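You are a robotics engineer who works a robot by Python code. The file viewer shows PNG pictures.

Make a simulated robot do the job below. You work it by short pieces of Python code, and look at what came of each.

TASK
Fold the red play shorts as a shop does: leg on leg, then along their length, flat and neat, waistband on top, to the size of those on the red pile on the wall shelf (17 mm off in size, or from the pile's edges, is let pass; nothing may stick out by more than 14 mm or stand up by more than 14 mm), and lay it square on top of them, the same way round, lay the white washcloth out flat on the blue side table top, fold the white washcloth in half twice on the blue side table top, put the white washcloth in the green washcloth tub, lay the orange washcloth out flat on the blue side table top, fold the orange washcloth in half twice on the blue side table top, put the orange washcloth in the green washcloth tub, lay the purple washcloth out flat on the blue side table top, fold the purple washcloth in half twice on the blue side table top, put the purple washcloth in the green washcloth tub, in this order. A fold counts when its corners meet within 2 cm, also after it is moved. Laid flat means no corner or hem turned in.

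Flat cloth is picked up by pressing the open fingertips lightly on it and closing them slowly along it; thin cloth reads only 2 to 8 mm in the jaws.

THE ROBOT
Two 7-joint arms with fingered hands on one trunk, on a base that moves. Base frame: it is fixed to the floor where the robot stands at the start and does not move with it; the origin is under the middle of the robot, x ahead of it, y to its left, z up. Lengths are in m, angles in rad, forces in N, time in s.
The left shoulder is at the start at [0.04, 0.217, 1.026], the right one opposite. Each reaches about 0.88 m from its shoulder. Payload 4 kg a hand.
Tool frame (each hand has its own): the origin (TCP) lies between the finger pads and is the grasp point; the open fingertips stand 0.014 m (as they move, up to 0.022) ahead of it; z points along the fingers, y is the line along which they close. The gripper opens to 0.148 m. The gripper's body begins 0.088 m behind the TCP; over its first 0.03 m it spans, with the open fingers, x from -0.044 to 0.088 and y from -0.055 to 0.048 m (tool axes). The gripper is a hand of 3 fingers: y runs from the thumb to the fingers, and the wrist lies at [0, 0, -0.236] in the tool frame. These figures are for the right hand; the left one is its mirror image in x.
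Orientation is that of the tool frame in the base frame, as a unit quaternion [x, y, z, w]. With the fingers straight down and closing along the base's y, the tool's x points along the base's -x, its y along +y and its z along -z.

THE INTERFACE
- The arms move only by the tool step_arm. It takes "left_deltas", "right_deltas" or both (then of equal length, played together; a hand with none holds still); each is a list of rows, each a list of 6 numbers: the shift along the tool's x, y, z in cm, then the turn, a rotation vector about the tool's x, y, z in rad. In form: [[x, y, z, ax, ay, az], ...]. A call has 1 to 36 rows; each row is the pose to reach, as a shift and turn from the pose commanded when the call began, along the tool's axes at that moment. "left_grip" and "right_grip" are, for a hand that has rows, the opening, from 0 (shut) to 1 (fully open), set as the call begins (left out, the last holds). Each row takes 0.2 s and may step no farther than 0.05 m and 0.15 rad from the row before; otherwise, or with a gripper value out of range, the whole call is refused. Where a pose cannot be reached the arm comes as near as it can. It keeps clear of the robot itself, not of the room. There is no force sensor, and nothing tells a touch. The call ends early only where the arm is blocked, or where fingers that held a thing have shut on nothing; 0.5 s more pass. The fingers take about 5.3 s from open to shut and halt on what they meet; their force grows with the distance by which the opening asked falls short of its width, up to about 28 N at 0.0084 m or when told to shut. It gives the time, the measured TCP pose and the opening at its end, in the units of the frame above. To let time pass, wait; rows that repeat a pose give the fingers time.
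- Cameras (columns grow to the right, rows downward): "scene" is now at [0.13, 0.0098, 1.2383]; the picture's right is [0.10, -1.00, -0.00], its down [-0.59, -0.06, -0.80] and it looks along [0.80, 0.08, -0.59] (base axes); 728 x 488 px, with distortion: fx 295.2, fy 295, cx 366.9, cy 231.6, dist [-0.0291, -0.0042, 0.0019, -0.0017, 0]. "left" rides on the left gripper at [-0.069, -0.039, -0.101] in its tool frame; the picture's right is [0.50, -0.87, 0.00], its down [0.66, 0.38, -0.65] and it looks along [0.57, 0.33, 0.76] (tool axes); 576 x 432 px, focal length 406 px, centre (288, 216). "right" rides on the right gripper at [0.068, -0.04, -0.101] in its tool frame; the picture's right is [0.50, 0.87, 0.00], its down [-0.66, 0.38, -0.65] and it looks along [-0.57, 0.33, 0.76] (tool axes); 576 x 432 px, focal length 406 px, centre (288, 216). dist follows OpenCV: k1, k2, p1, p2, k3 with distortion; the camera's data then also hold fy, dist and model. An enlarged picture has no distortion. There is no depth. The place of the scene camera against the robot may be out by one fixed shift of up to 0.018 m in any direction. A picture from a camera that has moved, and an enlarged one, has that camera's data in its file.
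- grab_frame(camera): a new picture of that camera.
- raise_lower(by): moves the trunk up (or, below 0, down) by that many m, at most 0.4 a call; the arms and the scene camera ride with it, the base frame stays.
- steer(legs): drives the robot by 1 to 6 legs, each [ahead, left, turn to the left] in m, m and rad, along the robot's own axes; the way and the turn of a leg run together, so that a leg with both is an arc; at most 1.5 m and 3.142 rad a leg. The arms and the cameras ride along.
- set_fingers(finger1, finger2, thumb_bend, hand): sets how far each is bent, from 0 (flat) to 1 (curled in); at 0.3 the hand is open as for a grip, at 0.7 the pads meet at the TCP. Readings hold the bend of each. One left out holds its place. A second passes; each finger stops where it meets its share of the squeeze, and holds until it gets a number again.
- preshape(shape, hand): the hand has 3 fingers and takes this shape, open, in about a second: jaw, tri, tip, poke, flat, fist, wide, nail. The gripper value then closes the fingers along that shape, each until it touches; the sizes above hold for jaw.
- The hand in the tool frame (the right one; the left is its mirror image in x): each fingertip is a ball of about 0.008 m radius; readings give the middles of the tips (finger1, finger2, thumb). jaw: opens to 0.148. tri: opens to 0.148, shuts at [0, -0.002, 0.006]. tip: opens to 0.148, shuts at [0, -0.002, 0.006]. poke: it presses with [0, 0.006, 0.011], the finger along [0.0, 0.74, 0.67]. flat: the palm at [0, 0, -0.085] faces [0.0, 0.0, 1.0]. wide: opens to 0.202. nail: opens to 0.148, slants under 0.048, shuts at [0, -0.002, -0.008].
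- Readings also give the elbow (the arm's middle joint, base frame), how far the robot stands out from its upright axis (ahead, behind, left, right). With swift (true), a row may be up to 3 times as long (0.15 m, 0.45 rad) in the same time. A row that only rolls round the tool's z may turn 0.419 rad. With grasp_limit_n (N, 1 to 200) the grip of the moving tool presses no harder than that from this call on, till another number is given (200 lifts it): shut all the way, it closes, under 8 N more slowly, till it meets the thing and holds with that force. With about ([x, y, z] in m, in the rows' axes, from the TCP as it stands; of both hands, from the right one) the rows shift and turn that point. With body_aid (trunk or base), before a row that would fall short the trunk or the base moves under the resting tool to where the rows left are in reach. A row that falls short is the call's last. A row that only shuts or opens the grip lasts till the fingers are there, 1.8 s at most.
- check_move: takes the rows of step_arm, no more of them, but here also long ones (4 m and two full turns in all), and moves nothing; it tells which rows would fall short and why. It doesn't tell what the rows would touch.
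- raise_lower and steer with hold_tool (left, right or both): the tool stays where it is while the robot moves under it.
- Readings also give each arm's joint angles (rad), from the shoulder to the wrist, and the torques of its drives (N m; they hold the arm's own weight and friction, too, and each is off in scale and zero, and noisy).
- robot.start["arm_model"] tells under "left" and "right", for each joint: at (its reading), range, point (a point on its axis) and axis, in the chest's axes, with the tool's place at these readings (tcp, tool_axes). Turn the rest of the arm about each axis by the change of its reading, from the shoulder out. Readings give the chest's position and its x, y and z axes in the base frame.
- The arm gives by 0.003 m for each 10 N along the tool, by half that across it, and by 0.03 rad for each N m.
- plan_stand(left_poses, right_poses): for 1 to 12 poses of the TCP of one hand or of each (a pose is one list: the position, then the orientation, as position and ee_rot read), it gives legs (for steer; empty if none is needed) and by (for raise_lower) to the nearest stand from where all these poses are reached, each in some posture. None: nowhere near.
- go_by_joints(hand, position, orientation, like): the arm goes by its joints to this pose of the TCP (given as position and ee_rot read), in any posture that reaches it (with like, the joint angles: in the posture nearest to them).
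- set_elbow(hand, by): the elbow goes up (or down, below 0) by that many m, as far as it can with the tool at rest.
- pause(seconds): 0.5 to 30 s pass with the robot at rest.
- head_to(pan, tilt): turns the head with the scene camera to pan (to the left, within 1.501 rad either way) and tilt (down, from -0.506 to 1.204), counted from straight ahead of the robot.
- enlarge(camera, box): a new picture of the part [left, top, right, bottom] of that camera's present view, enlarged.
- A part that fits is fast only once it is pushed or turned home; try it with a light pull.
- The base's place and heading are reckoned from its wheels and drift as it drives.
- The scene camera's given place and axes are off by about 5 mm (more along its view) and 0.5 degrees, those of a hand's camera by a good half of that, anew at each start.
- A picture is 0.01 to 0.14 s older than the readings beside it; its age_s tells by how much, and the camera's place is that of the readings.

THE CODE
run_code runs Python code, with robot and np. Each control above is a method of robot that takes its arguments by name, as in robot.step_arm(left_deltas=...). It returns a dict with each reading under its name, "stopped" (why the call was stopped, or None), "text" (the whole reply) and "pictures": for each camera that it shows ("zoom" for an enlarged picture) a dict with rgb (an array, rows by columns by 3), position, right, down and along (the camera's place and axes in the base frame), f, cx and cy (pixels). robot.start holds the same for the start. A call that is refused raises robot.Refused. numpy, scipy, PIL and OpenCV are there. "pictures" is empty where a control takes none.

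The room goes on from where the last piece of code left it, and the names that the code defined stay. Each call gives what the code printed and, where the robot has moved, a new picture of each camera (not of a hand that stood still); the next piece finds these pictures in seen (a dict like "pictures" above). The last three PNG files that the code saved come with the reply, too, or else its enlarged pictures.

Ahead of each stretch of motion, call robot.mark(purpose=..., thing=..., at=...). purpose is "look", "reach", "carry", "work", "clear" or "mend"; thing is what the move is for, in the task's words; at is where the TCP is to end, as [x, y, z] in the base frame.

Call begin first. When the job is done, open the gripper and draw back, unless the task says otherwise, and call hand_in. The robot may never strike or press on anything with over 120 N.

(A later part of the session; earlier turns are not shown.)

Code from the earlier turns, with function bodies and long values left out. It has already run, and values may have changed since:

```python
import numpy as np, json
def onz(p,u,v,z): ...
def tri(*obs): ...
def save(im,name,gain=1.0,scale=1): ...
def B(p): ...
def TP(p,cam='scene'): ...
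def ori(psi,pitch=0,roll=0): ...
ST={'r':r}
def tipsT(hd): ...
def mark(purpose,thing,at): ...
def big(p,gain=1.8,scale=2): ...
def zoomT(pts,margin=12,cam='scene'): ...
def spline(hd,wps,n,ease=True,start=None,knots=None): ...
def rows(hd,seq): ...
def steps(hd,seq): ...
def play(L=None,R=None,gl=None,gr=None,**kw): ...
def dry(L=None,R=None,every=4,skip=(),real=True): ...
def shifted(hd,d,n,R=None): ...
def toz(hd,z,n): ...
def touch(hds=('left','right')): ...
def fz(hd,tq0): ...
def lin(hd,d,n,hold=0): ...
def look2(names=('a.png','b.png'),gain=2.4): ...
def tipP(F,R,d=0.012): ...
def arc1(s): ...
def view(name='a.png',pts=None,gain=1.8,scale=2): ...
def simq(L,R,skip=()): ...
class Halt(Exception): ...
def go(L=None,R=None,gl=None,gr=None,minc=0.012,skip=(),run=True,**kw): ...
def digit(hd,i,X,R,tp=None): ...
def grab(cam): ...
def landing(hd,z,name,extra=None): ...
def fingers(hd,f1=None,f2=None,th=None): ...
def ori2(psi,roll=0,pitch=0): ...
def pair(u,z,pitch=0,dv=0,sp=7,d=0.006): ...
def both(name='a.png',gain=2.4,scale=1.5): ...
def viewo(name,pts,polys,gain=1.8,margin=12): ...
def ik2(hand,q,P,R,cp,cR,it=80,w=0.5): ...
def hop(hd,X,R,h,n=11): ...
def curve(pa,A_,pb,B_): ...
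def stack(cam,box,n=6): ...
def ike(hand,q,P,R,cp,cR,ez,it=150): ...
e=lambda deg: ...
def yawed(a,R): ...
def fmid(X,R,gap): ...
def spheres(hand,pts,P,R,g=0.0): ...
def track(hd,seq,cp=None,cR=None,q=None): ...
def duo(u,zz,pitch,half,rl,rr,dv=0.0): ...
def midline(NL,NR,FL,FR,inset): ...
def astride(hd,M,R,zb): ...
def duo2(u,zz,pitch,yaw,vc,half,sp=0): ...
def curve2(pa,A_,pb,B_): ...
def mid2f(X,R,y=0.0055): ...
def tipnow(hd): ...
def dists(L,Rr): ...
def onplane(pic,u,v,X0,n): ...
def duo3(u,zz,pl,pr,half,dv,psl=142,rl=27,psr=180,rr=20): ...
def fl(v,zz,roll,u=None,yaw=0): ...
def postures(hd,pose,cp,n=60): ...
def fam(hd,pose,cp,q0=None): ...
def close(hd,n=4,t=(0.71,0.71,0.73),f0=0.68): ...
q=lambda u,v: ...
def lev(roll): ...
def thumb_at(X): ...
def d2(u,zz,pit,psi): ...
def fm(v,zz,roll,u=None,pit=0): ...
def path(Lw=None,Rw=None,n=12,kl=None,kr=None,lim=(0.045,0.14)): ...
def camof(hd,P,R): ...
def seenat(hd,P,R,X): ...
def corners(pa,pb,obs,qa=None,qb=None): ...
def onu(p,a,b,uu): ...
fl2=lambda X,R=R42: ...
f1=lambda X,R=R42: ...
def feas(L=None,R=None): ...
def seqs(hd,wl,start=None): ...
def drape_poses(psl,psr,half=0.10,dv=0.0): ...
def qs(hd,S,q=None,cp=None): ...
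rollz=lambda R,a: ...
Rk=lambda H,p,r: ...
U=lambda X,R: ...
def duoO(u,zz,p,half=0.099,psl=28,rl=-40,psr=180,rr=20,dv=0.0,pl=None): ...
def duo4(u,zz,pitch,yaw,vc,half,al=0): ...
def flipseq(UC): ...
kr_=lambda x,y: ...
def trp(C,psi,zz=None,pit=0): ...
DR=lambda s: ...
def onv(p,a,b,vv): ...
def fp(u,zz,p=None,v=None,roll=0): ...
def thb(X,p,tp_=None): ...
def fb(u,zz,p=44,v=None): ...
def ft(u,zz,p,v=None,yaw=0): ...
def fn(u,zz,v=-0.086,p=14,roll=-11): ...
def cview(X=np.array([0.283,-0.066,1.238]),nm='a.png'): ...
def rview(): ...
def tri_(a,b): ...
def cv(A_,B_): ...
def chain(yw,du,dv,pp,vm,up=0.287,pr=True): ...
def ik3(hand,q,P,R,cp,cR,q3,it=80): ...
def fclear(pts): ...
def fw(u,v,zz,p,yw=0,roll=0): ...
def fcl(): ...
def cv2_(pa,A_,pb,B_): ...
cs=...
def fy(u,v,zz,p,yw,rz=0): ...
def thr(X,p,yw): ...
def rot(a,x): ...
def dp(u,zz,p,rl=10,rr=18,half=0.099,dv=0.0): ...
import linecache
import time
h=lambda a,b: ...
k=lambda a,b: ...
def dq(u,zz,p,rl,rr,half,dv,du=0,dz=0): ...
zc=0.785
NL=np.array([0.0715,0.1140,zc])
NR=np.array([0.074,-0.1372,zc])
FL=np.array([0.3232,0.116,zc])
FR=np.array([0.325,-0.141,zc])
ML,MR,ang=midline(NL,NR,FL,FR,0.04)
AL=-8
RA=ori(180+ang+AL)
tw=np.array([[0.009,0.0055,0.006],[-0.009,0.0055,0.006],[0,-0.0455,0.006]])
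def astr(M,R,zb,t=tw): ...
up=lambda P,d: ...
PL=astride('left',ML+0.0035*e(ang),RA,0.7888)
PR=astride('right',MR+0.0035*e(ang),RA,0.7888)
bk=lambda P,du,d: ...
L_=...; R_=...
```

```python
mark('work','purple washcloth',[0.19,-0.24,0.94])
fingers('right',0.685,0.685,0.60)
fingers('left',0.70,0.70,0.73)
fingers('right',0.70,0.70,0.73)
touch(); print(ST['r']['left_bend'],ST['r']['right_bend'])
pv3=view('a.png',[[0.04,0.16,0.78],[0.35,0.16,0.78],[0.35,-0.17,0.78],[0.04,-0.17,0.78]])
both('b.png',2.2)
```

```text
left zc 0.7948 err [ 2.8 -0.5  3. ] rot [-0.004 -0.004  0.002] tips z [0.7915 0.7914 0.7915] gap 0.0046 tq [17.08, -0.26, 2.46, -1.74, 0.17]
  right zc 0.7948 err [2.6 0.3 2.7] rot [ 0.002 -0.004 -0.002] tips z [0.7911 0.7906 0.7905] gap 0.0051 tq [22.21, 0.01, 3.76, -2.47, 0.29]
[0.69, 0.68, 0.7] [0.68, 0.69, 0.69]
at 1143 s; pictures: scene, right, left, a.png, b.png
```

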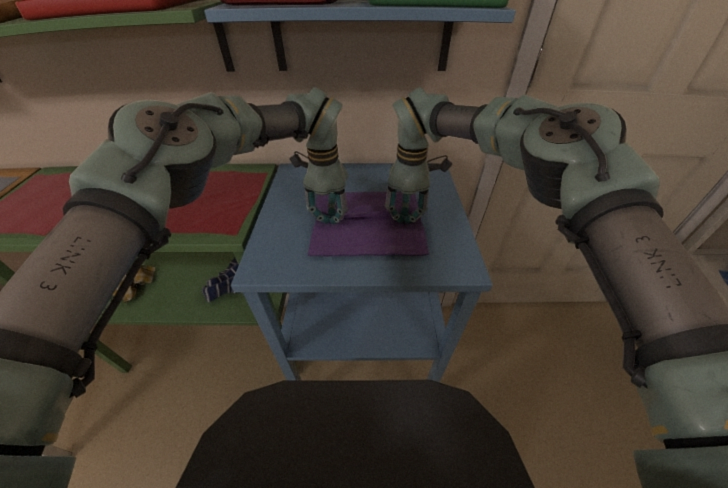

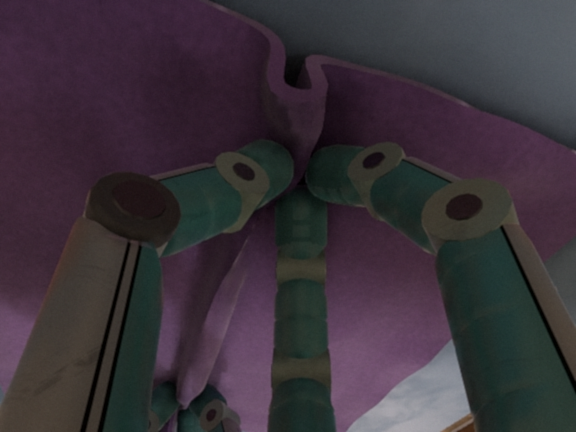

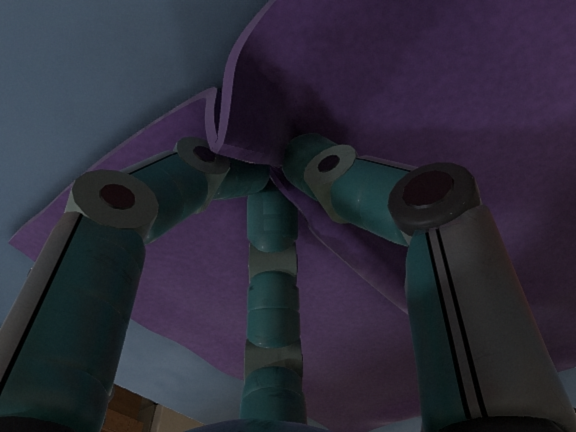

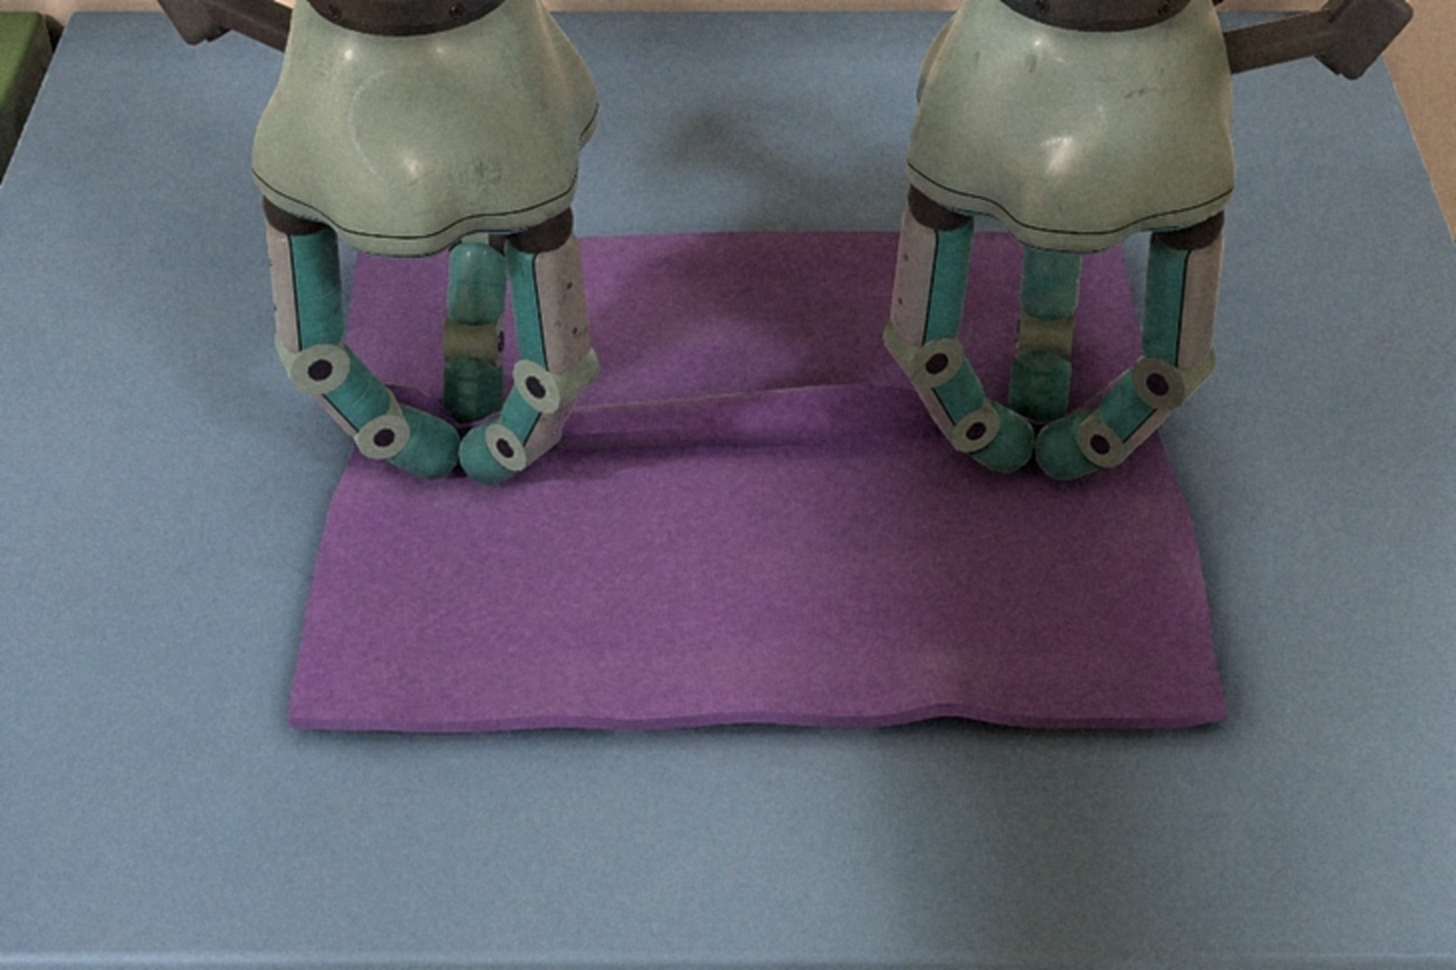

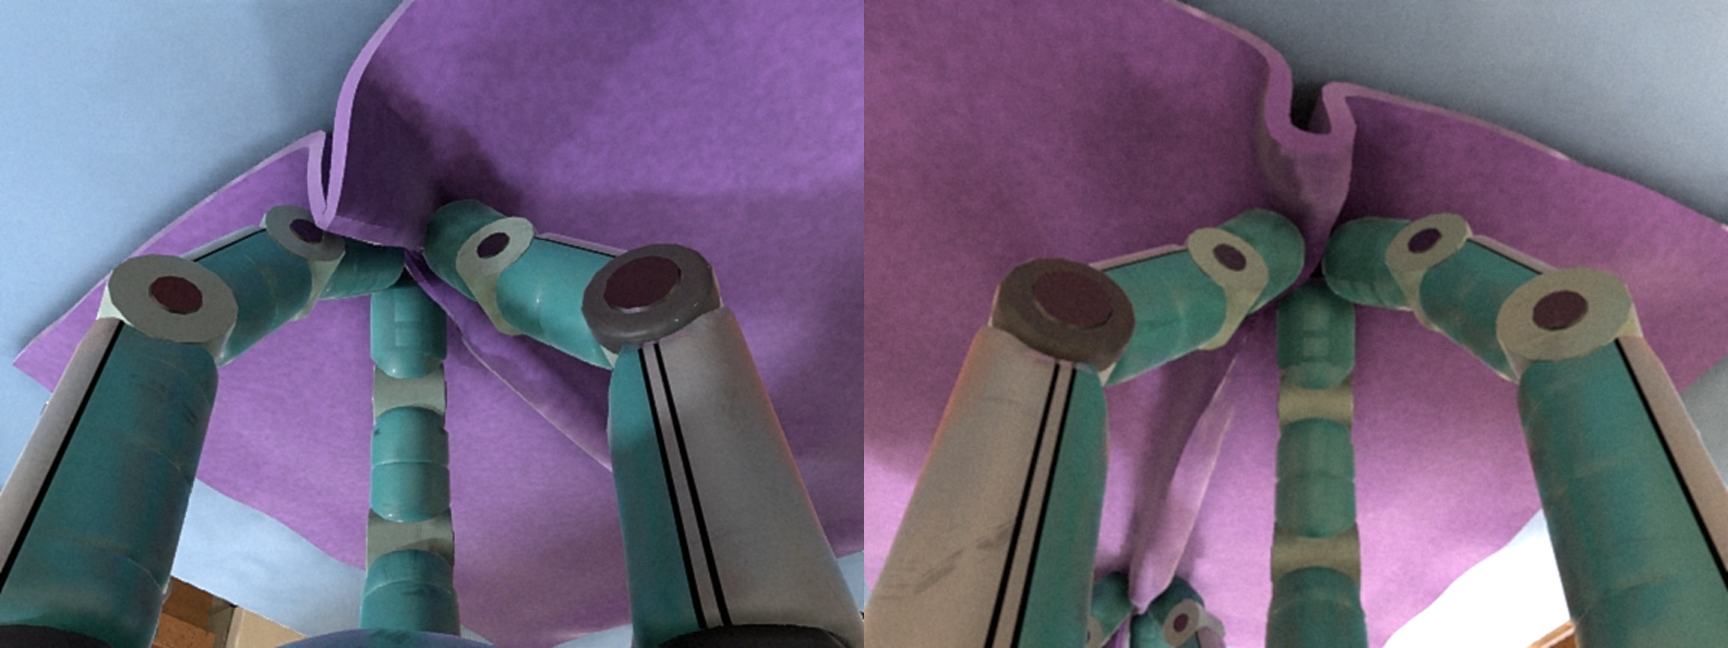

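```python
print('far',[np.round(onz(pv3,*h(*p_),zc),4) for p_ in ((590,237),(780,232),(1010,233))],'near',[np.round(onz(pv3,*h(*p_),zc),4) for p_ in ((290,718),(640,718),(1226,710))])
pl,pr=tipnow('left'),tipnow('right'); u0=(pl[0]+pr[0])/2; vc0=(pl[1]+pr[1])/2; half=np.linalg.norm((pl-pr)[:2])/2; print(pl,pr,u0,vc0,half)
VC=-0.148
W=[duo4(u0,0.812,2,ang,vc0,half,AL),duo4(u0+0.004,0.875,11,ang*0.6,vc0-0.006,half,AL*0.5),duo4(u0+0.010,0.930,18,0,vc0-0.045,half,0),duo4(0.198,0.935,20,0,-0.11,half,0),duo4(0.20,0.925,20,0,VC,half,0)]
L_,R_=path([w[0] for w in W],[w[1] for w in W],19,kl=[0.15,0.36,0.58,0.8,1],kr=[0.15,0.36,0.58,0.8,1])
go(L_,R_,skip=('top',))
touch()
for i in range(2): p0=grab('scene'); time.sleep(2)
pv3=view('a.png',[[0.18,0.02,0.78],[0.18,0.02,0.96],[0.16,-0.32,0.96],[0.16,-0.32,0.76]])
both('b.png',2.2)
Lq=TP(grab('left'),'left'); Rq=TP(grab('right'),'right')
```

```text
far [array([0.2922, 0.044 , 0.785 ]), array([ 0.295 , -0.0206,  0.785 ]), array([ 0.2944, -0.0989,  0.785 ])] near [array([0.0731, 0.1144, 0.785 ]), array([0.0731, 0.0198, 0.785 ]), array([ 0.0759, -0.1391,  0.785 ])]
[0.1817 0.0778 0.7888] [ 0.1833 -0.0962  0.7888] 0.18253996052020788 -0.009198301694931549 0.08702613697548077
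plan: rows 19 room (0.05, 'shelf', 12, 'right', 7) arms (0.064, 12, 12, 0) ik 0.0002
  left zc 0.9306 err [ 0.6 -0.1 -0.5] rot [ 0.002  0.005 -0.002] tips z [0.9209 0.9206 0.9269] gap 0.0042 tq [20.89, 3.23, 4.04, -3.75, -0.33]
  right zc 0.9306 err [ 1.8 -0.4 -0.5] rot [ 0.004  0.001 -0.002] tips z [0.9217 0.9212 0.9278] gap 0.0033 tq [23.36, -1.81, 7.85, -4.35, -0.24]
at 1149 s; pictures: scene, right, left, a.png, b.png
```

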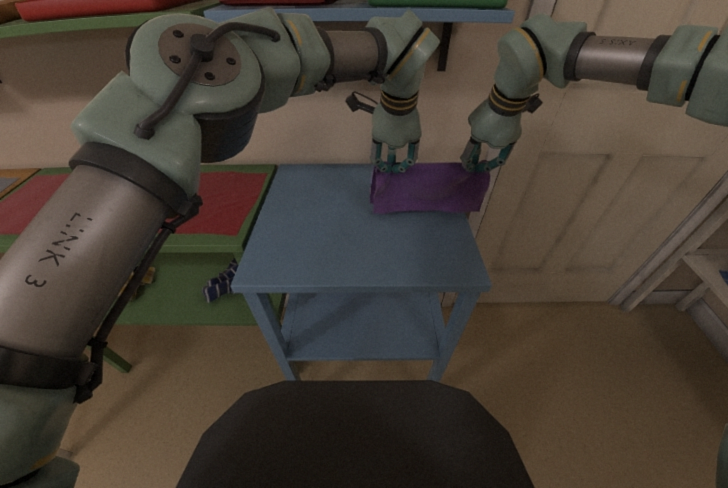

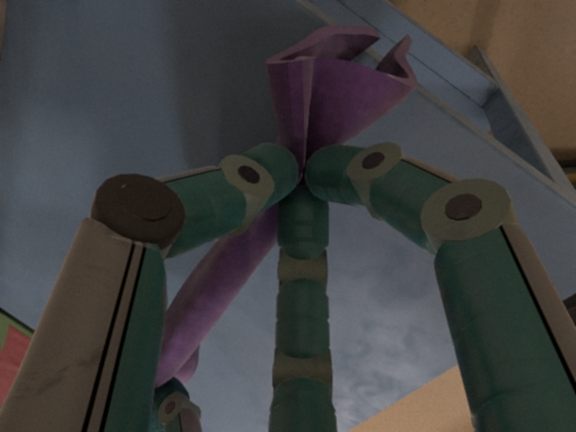

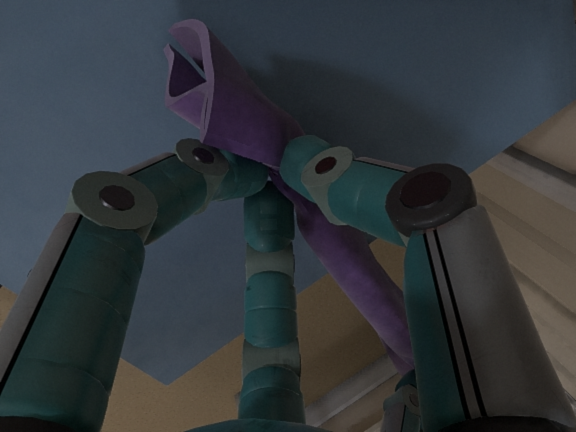

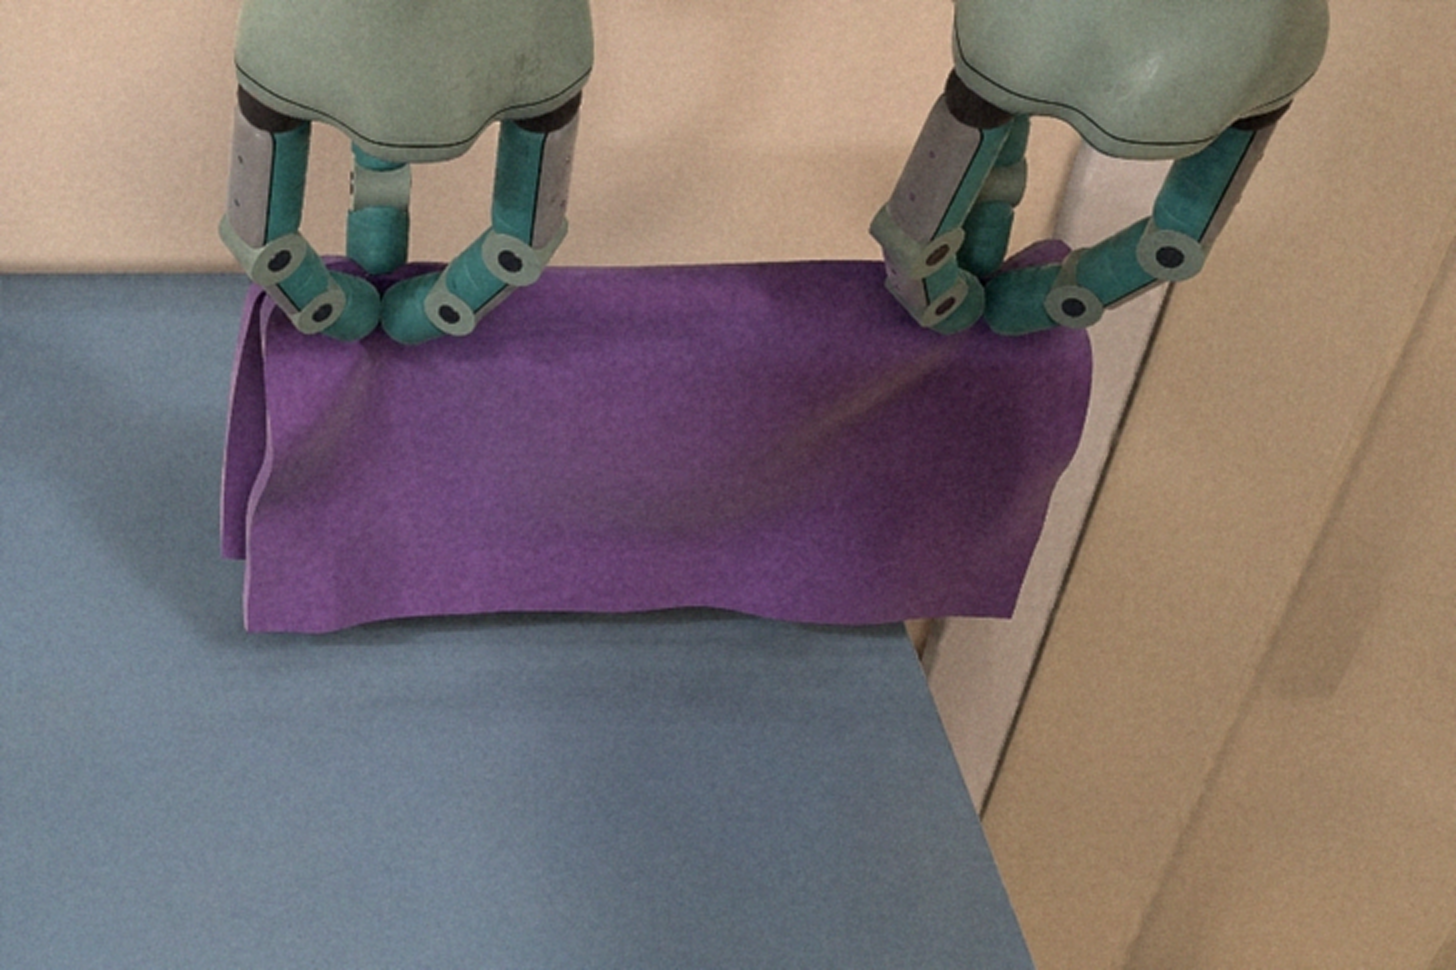

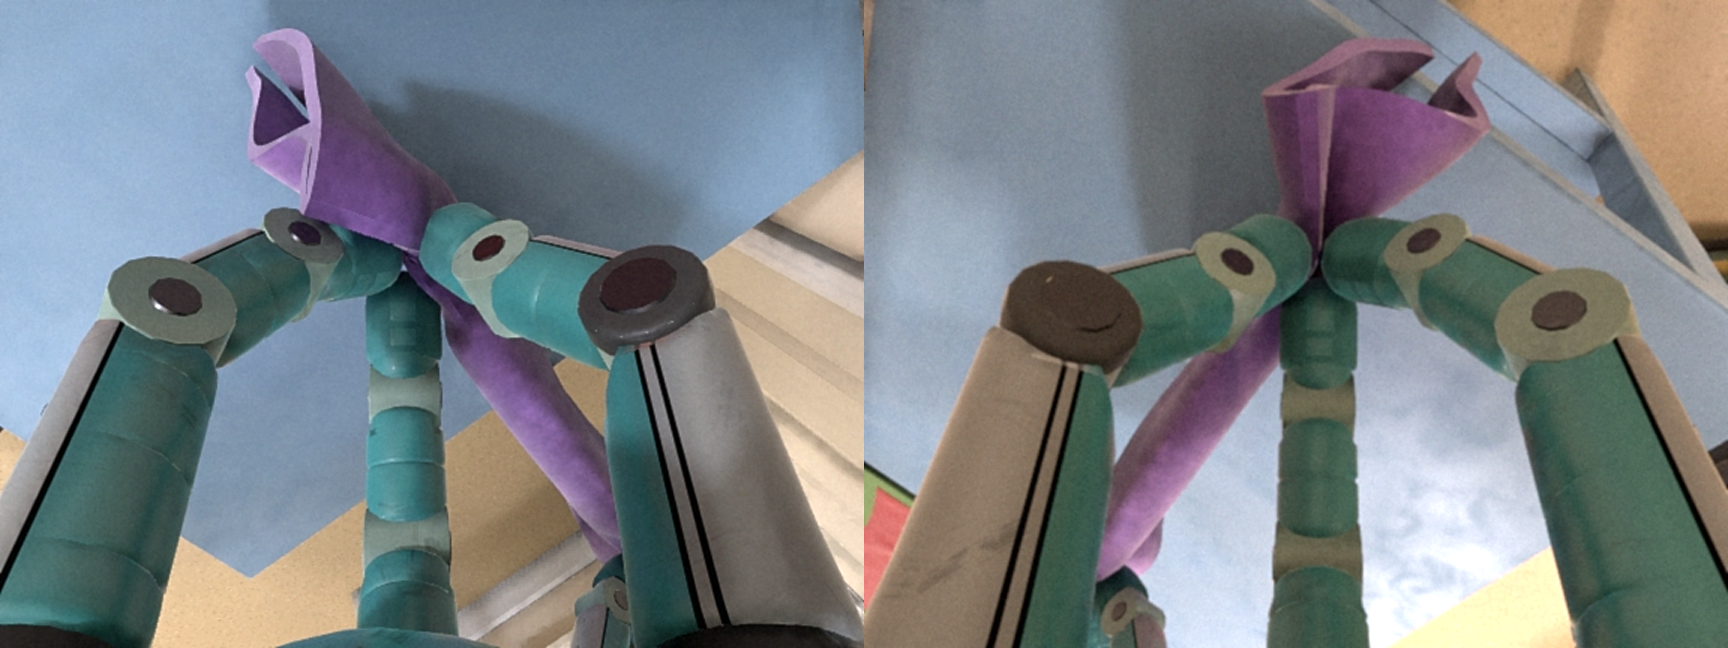

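```python
kr_=lambda x,y:k(x-864,y)
nl=tri((pv3,*h(246,631)),(Lq,*k(249,72))); fl_=tri((pv3,*h(222,557)),(Lq,*k(255,45))); nr=tri((pv3,*h(1012,618)),(Rq,*kr_(1478,56)))
print('near left',nl,'far left',fl_,'near right',nr)
for dz in (-0.005,0,0.005,0.01): print(dz,'far right',onz(Rq,*kr_(1431,50),nr[0][2]+dz))
hem=[(246,631),(247,560),(250,510),(268,440),(265,340)]
def match(pa,poly,pb,pts):
    hs=np.concatenate([np.linspace(a,b,15) for a,b in zip(poly[:-1],poly[1:])])
    for pl in pts:
        r_=[tri((pa,*s_),(pb,*pl)) for s_ in hs]; i=int(np.argmin([x[1][0] for x in r_])); print('  ',np.round(r_[i][0],4),r_[i][1][0])
print('near left hem'); match(pv3,[h(*p_) for p_ in hem],Lq,[k(255,95),k(252,150),k(280,138)])
print('far left hem'); match(pv3,[h(*p_) for p_ in [(222,557),(222,480),(230,380),(247,290)]],Lq,[k(275,36),k(300,36),k(312,80)])
print('near right hem'); match(pv3,[h(*p_) for p_ in [(1012,618),(1035,545),(1055,485),(1085,420),(1092,360),(1075,290),(1065,245)]],Rq,[kr_(1470,85),kr_(1486,120),kr_(1450,112),kr_(1400,95)])
```

```text
near left (array([ 0.1916, -0.0252,  0.7987]), [0.0003, 0.0003]) far left (array([ 0.1996, -0.0171,  0.8232]), [0.0002, 0.0002]) near right (array([ 0.1954, -0.2758,  0.8011]), [0.0011, 0.0011])
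-0.005 far right [ 0.2109 -0.2667  0.7961]
0 far right [ 0.2107 -0.2674  0.8011]
0.005 far right [ 0.2106 -0.2682  0.8061]
0.01 far right [ 0.2104 -0.2689  0.8111]
near left hem
   [ 0.1914 -0.0254  0.8454] 0.0
   [ 0.1842 -0.0301  0.8778] 0.0002
   [ 0.1925 -0.03    0.8866] 0.0
far left hem
   [ 0.2063 -0.0169  0.838 ] 0.0001
   [ 0.2115 -0.0179  0.8615] 0.0
   [ 0.2068 -0.0212  0.8995] 0.0001
near right hem
   [ 0.1961 -0.2784  0.8812] 0.0
   [ 0.1876 -0.2741  0.879 ] 0.0001
   [ 0.1971 -0.2747  0.9005] 0.0002
   [ 0.2079 -0.2731  0.9075] 0.0001
at 1149 s; pictures: none, as the robot has not moved
```

```python
mark('work','purple washcloth',[0.065,VC-half,0.805])
W=[duo4(0.196,0.910,19,0,VC,half),duo4(0.184,0.902,17,0,VC,half),duo4(0.172,0.898,15,0,VC,half)]
L_,R_=path([w[0] for w in W],[w[1] for w in W],6,kl=[0.35,0.68,1],kr=[0.35,0.68,1])
go(L_,R_,skip=('top',))
pv3=view('a.png',[[0.18,0.02,0.78],[0.18,0.02,0.93],[0.15,-0.32,0.93],[0.15,-0.32,0.76]])
zl=stack('left',[110,0,350,180],3); zr=stack('right',[210,0,450,180],3)
save(np.concatenate([big(zl,2.4,1.5),big(zr,2.4,1.5)],1),'b.png')
Lq=TP(grab('left'),'left'); Rq=TP(grab('right'),'right')
```

```text
plan: rows 6 room (0.061, 'shelf', 12, 'left', 0) arms (0.064, 12, 12, 0) ik 0.0002
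at 1151 s; pictures: scene, right, left, a.png, b.png
```

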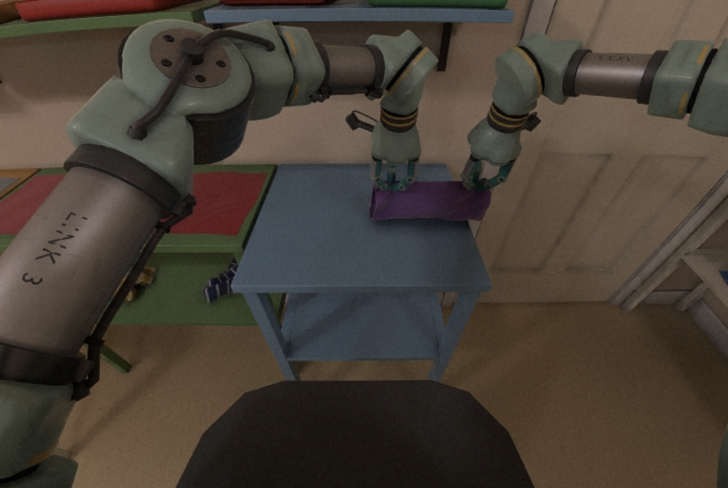

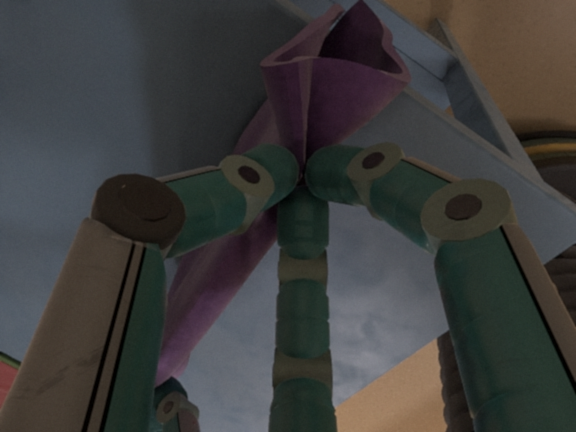

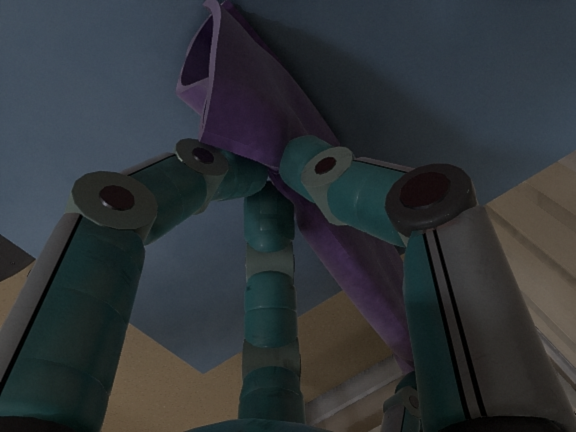

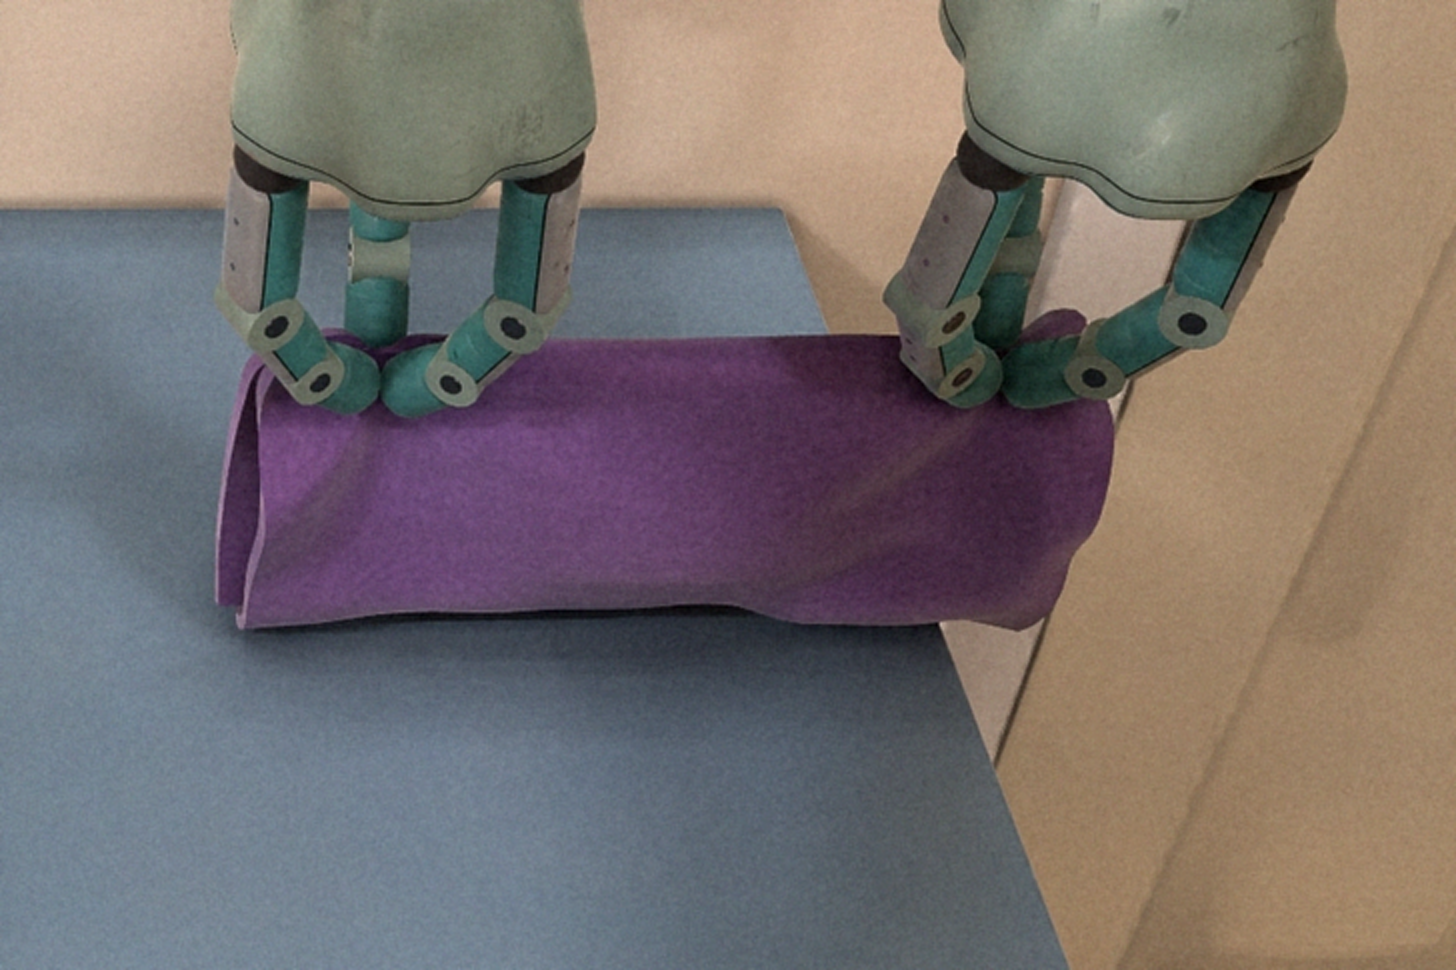

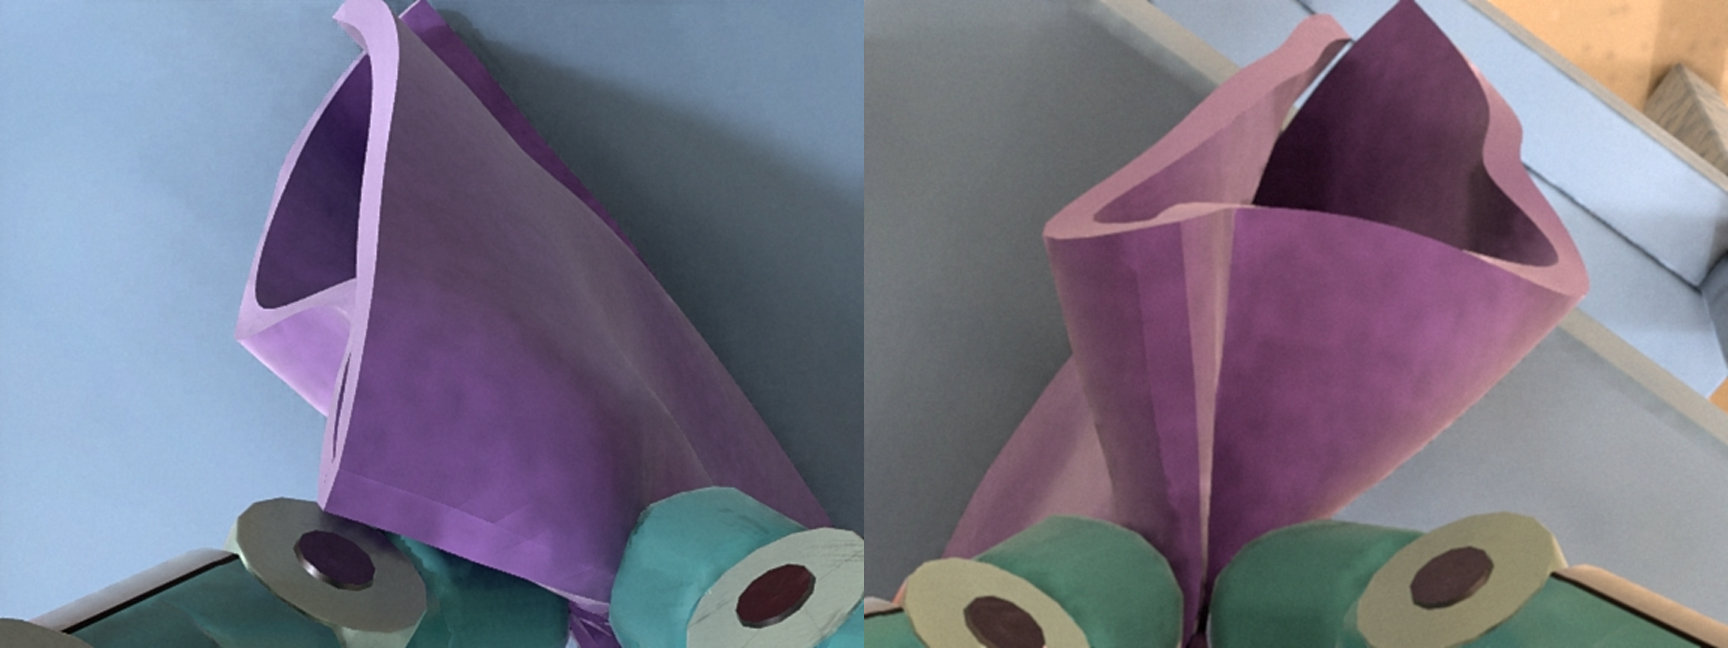

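```python
print('N left corner',onz(zl,*k(422,-2),0.786),onz(zl,*k(422,-2),0.783),'N hem',[np.round(onz(zl,*k(*p_),0.785),4) for p_ in ((500,92),(600,210),(640,255))])
print('F left corner',tri((pv3,*h(217,603)),(zl,*k(336,17))))
print('F hem seen',[np.round(onz(zl,*k(*p_),0.788),4) for p_ in ((660,280),(750,410),(825,520))])
for z_ in (0.776,0.783,0.79): print(z_,'N right',onz(zr,*kr_(1412,-2),z_),'F right',onz(zr,*kr_(1350,38),z_))
print('N right by scene',tri((pv3,*h(1020,631)),(zr,*kr_(1412,-2))),tri((pv3,*h(1020,631)),(zr,*kr_(1475,65))))
print('F hem in right cam',[np.round(onz(Rq,*p_,0.788),4) for p_ in ((268,98),(250,118),(237,145),(180,255))])
print(tipnow('left'),tipnow('right'))
```

```text
N left corner [ 0.1934 -0.0214  0.786 ] [ 0.1935 -0.0218  0.783 ] N hem [array([ 0.1959, -0.0373,  0.785 ]), array([ 0.1996, -0.0593,  0.785 ]), array([ 0.2014, -0.0685,  0.785 ])]
F left corner (array([ 0.1822, -0.0161,  0.7946]), [0.0001, 0.0001])
F hem seen [array([ 0.2019, -0.0725,  0.788 ]), array([ 0.2039, -0.0993,  0.788 ]), array([ 0.2057, -0.1248,  0.788 ])]
0.776 N right [ 0.1881 -0.2763  0.776 ] F right [ 0.1926 -0.2674  0.776 ]
0.783 N right [ 0.188  -0.2771  0.783 ] F right [ 0.1924 -0.2685  0.783 ]
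0.79 N right [ 0.1879 -0.2779  0.79  ] F right [ 0.1921 -0.2695  0.79  ]
N right by scene (array([ 0.1875, -0.2774,  0.778 ]), [0.001, 0.001]) (array([ 0.1764, -0.2743,  0.7866]), [0.0013, 0.0013])
F hem in right cam [array([ 0.2035, -0.2082,  0.788 ]), array([ 0.2069, -0.1912,  0.788 ]), array([ 0.2057, -0.1705,  0.788 ]), array([ 0.202 , -0.0575,  0.788 ])]
[ 0.172 -0.061  0.898] [ 0.172 -0.235  0.898]
at 1151 s; pictures: none, as the robot has not moved
```

```python
def two(ul,zl_,ur,zr_,p,vc=None,hf=None):
    vc=VC if vc is None else vc; hf=half if hf is None else hf
    yaw=np.degrees(np.arcsin((ur-ul)/(2*hf))); hv=np.sqrt(hf**2-((ur-ul)/2)**2-((zr_-zl_)/2)**2); R=yawed(yaw,ori2(180,0,p))
    return tipP([ul,vc+hv,zl_],R,0.006),tipP([ur,vc-hv,zr_],R,0.006)
W=[two(0.185,0.897,0.174,0.898,16),two(0.182,0.889,0.172,0.895,15),two(0.164,0.884,0.161,0.887,14),two(0.147,0.873,0.147,0.874,13),two(0.132,0.858,0.132,0.859,12)]
L_,R_=path([w[0] for w in W],[w[1] for w in W],12,kl=[0.2,0.38,0.6,0.8,1],kr=[0.2,0.38,0.6,0.8,1])
print(dists(L_,R_)); go(L_,R_,skip=('top',))
pv3=view('a.png',[[0.2,0.02,0.78],[0.15,0.02,0.89],[0.12,-0.32,0.89],[0.10,-0.32,0.76]])
both('b.png',2.4)
Lq=TP(grab('left'),'left'); Rq=TP(grab('right'),'right')
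```

```text
[0.174 0.174 0.174 0.174 0.174 0.174 0.174 0.174 0.174 0.174 0.174 0.174]
plan: rows 12 room (0.065, 'shelf', 12, 'left', 2) arms (0.064, 12, 12, 0) ik 0.0002
at 1154 s; pictures: scene, right, left, a.png, b.png
```

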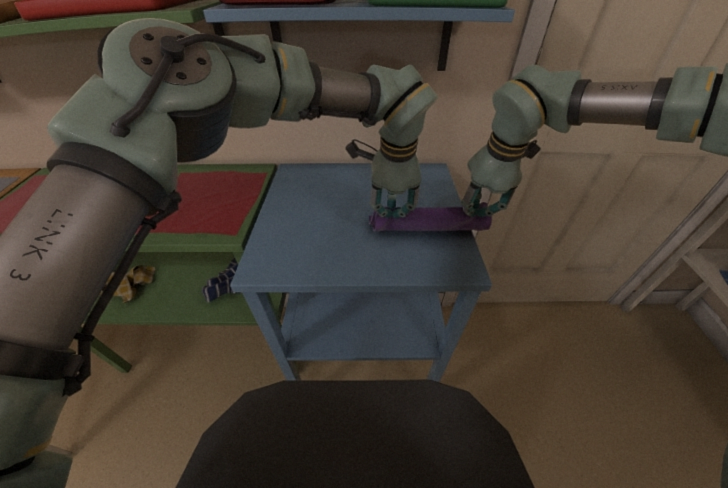

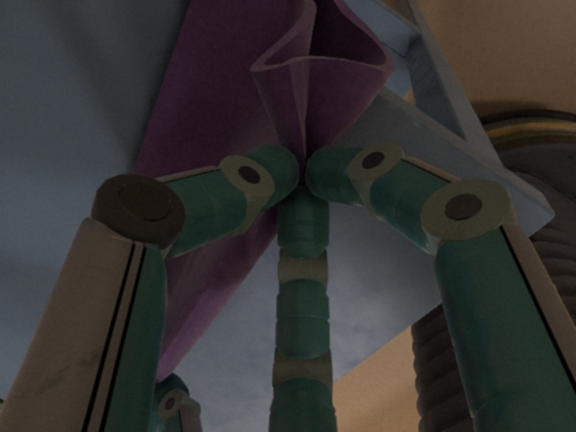

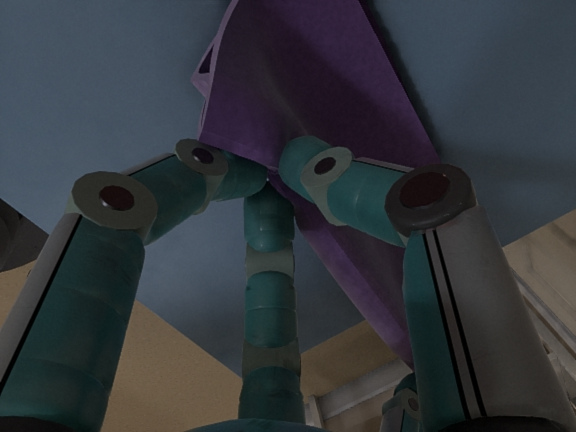

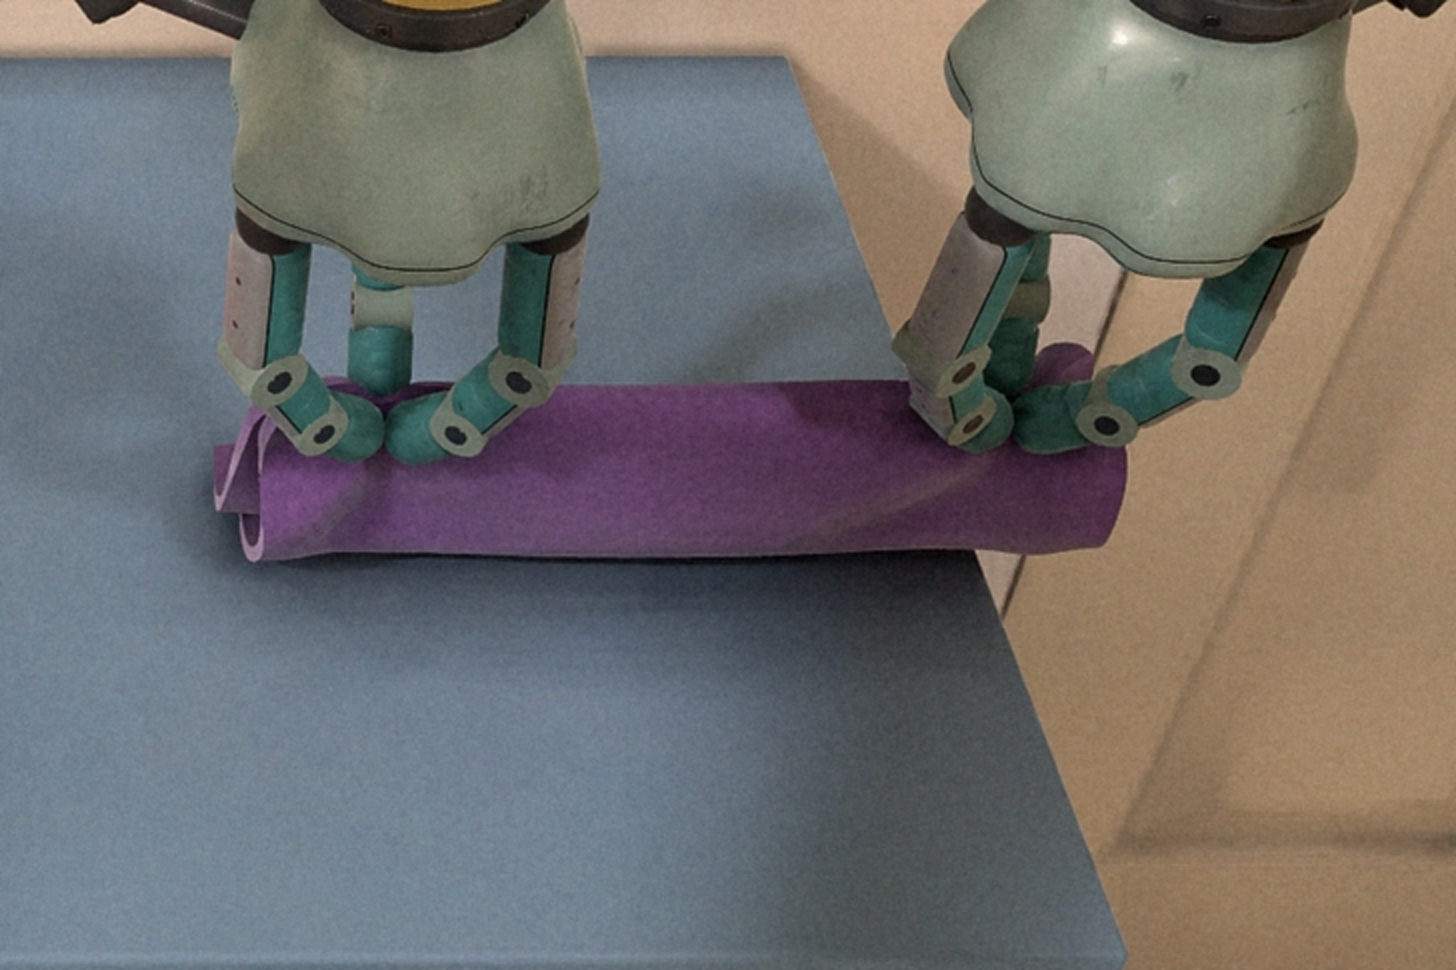

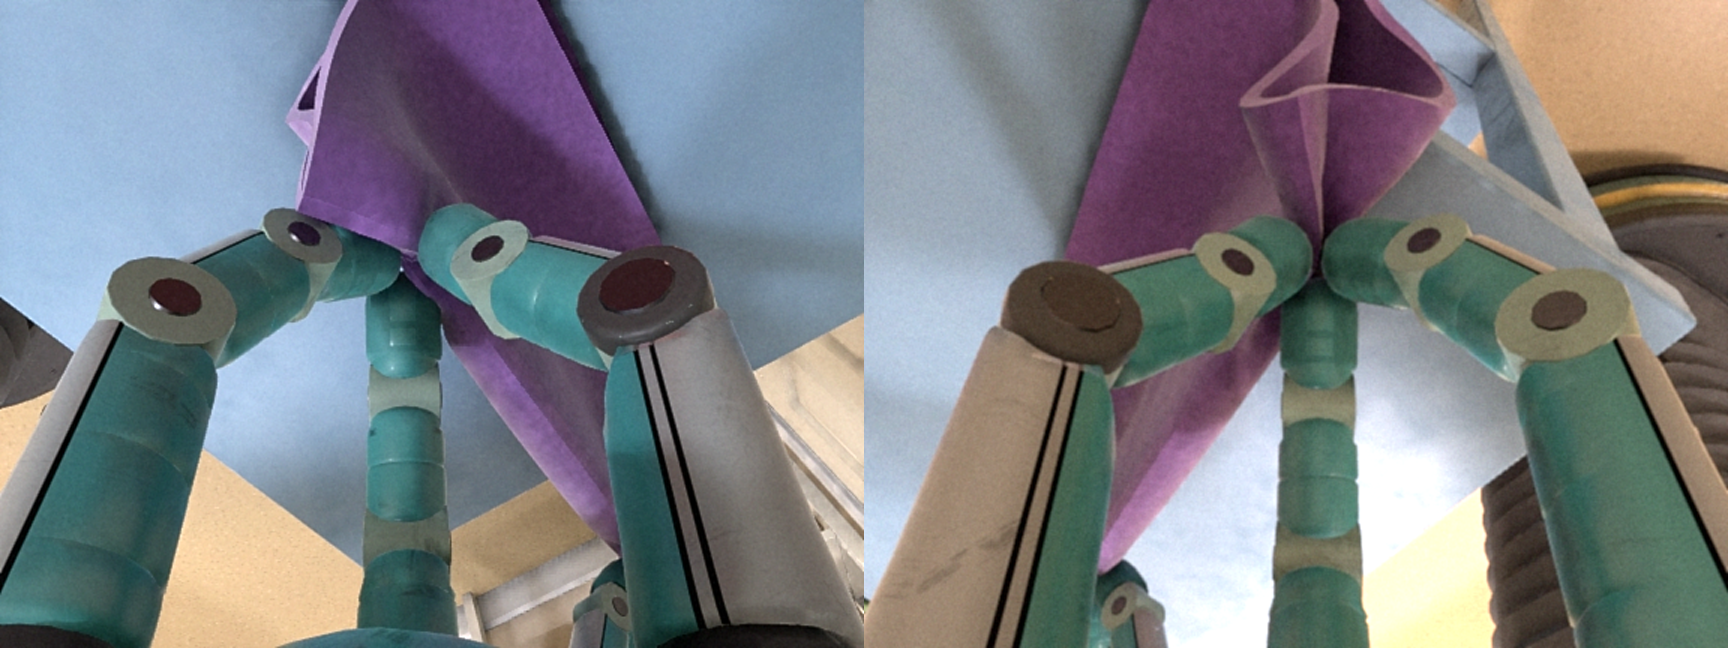

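```python
print('F left corner',onz(pv3,*h(214,446),0.7905))
print('left: top',[np.round(onz(Lq,*k(*p_),0.790),4) for p_ in ((540,0),(590,105),(625,175))],'bottom',[np.round(onz(Lq,*k(*p_),0.785),4) for p_ in ((552,0),(598,100))])
print('right: top',[np.round(onz(Rq,*kr_(*p_),0.790),4) for p_ in ((1146,0),(1110,110),(1066,250))])
zl=stack('left',[320,0,480,120],4); zr=stack('right',[100,0,260,120],4)
save(np.concatenate([big(zl,3,1.5),big(zr,3,1.5)],1),'b.png')
```

```text
F left corner [ 0.1906 -0.0147  0.7905]
left: top [array([ 0.1959, -0.0455,  0.79  ]), array([ 0.1977, -0.0809,  0.79  ]), array([ 0.1996, -0.1098,  0.79  ])] bottom [array([ 0.2002, -0.0488,  0.785 ]), array([ 0.2018, -0.0833,  0.785 ])]
right: top [array([ 0.2057, -0.2438,  0.79  ]), array([ 0.2044, -0.2081,  0.79  ]), array([ 0.2015, -0.1486,  0.79  ])]
at 1154 s; pictures: b.png
```

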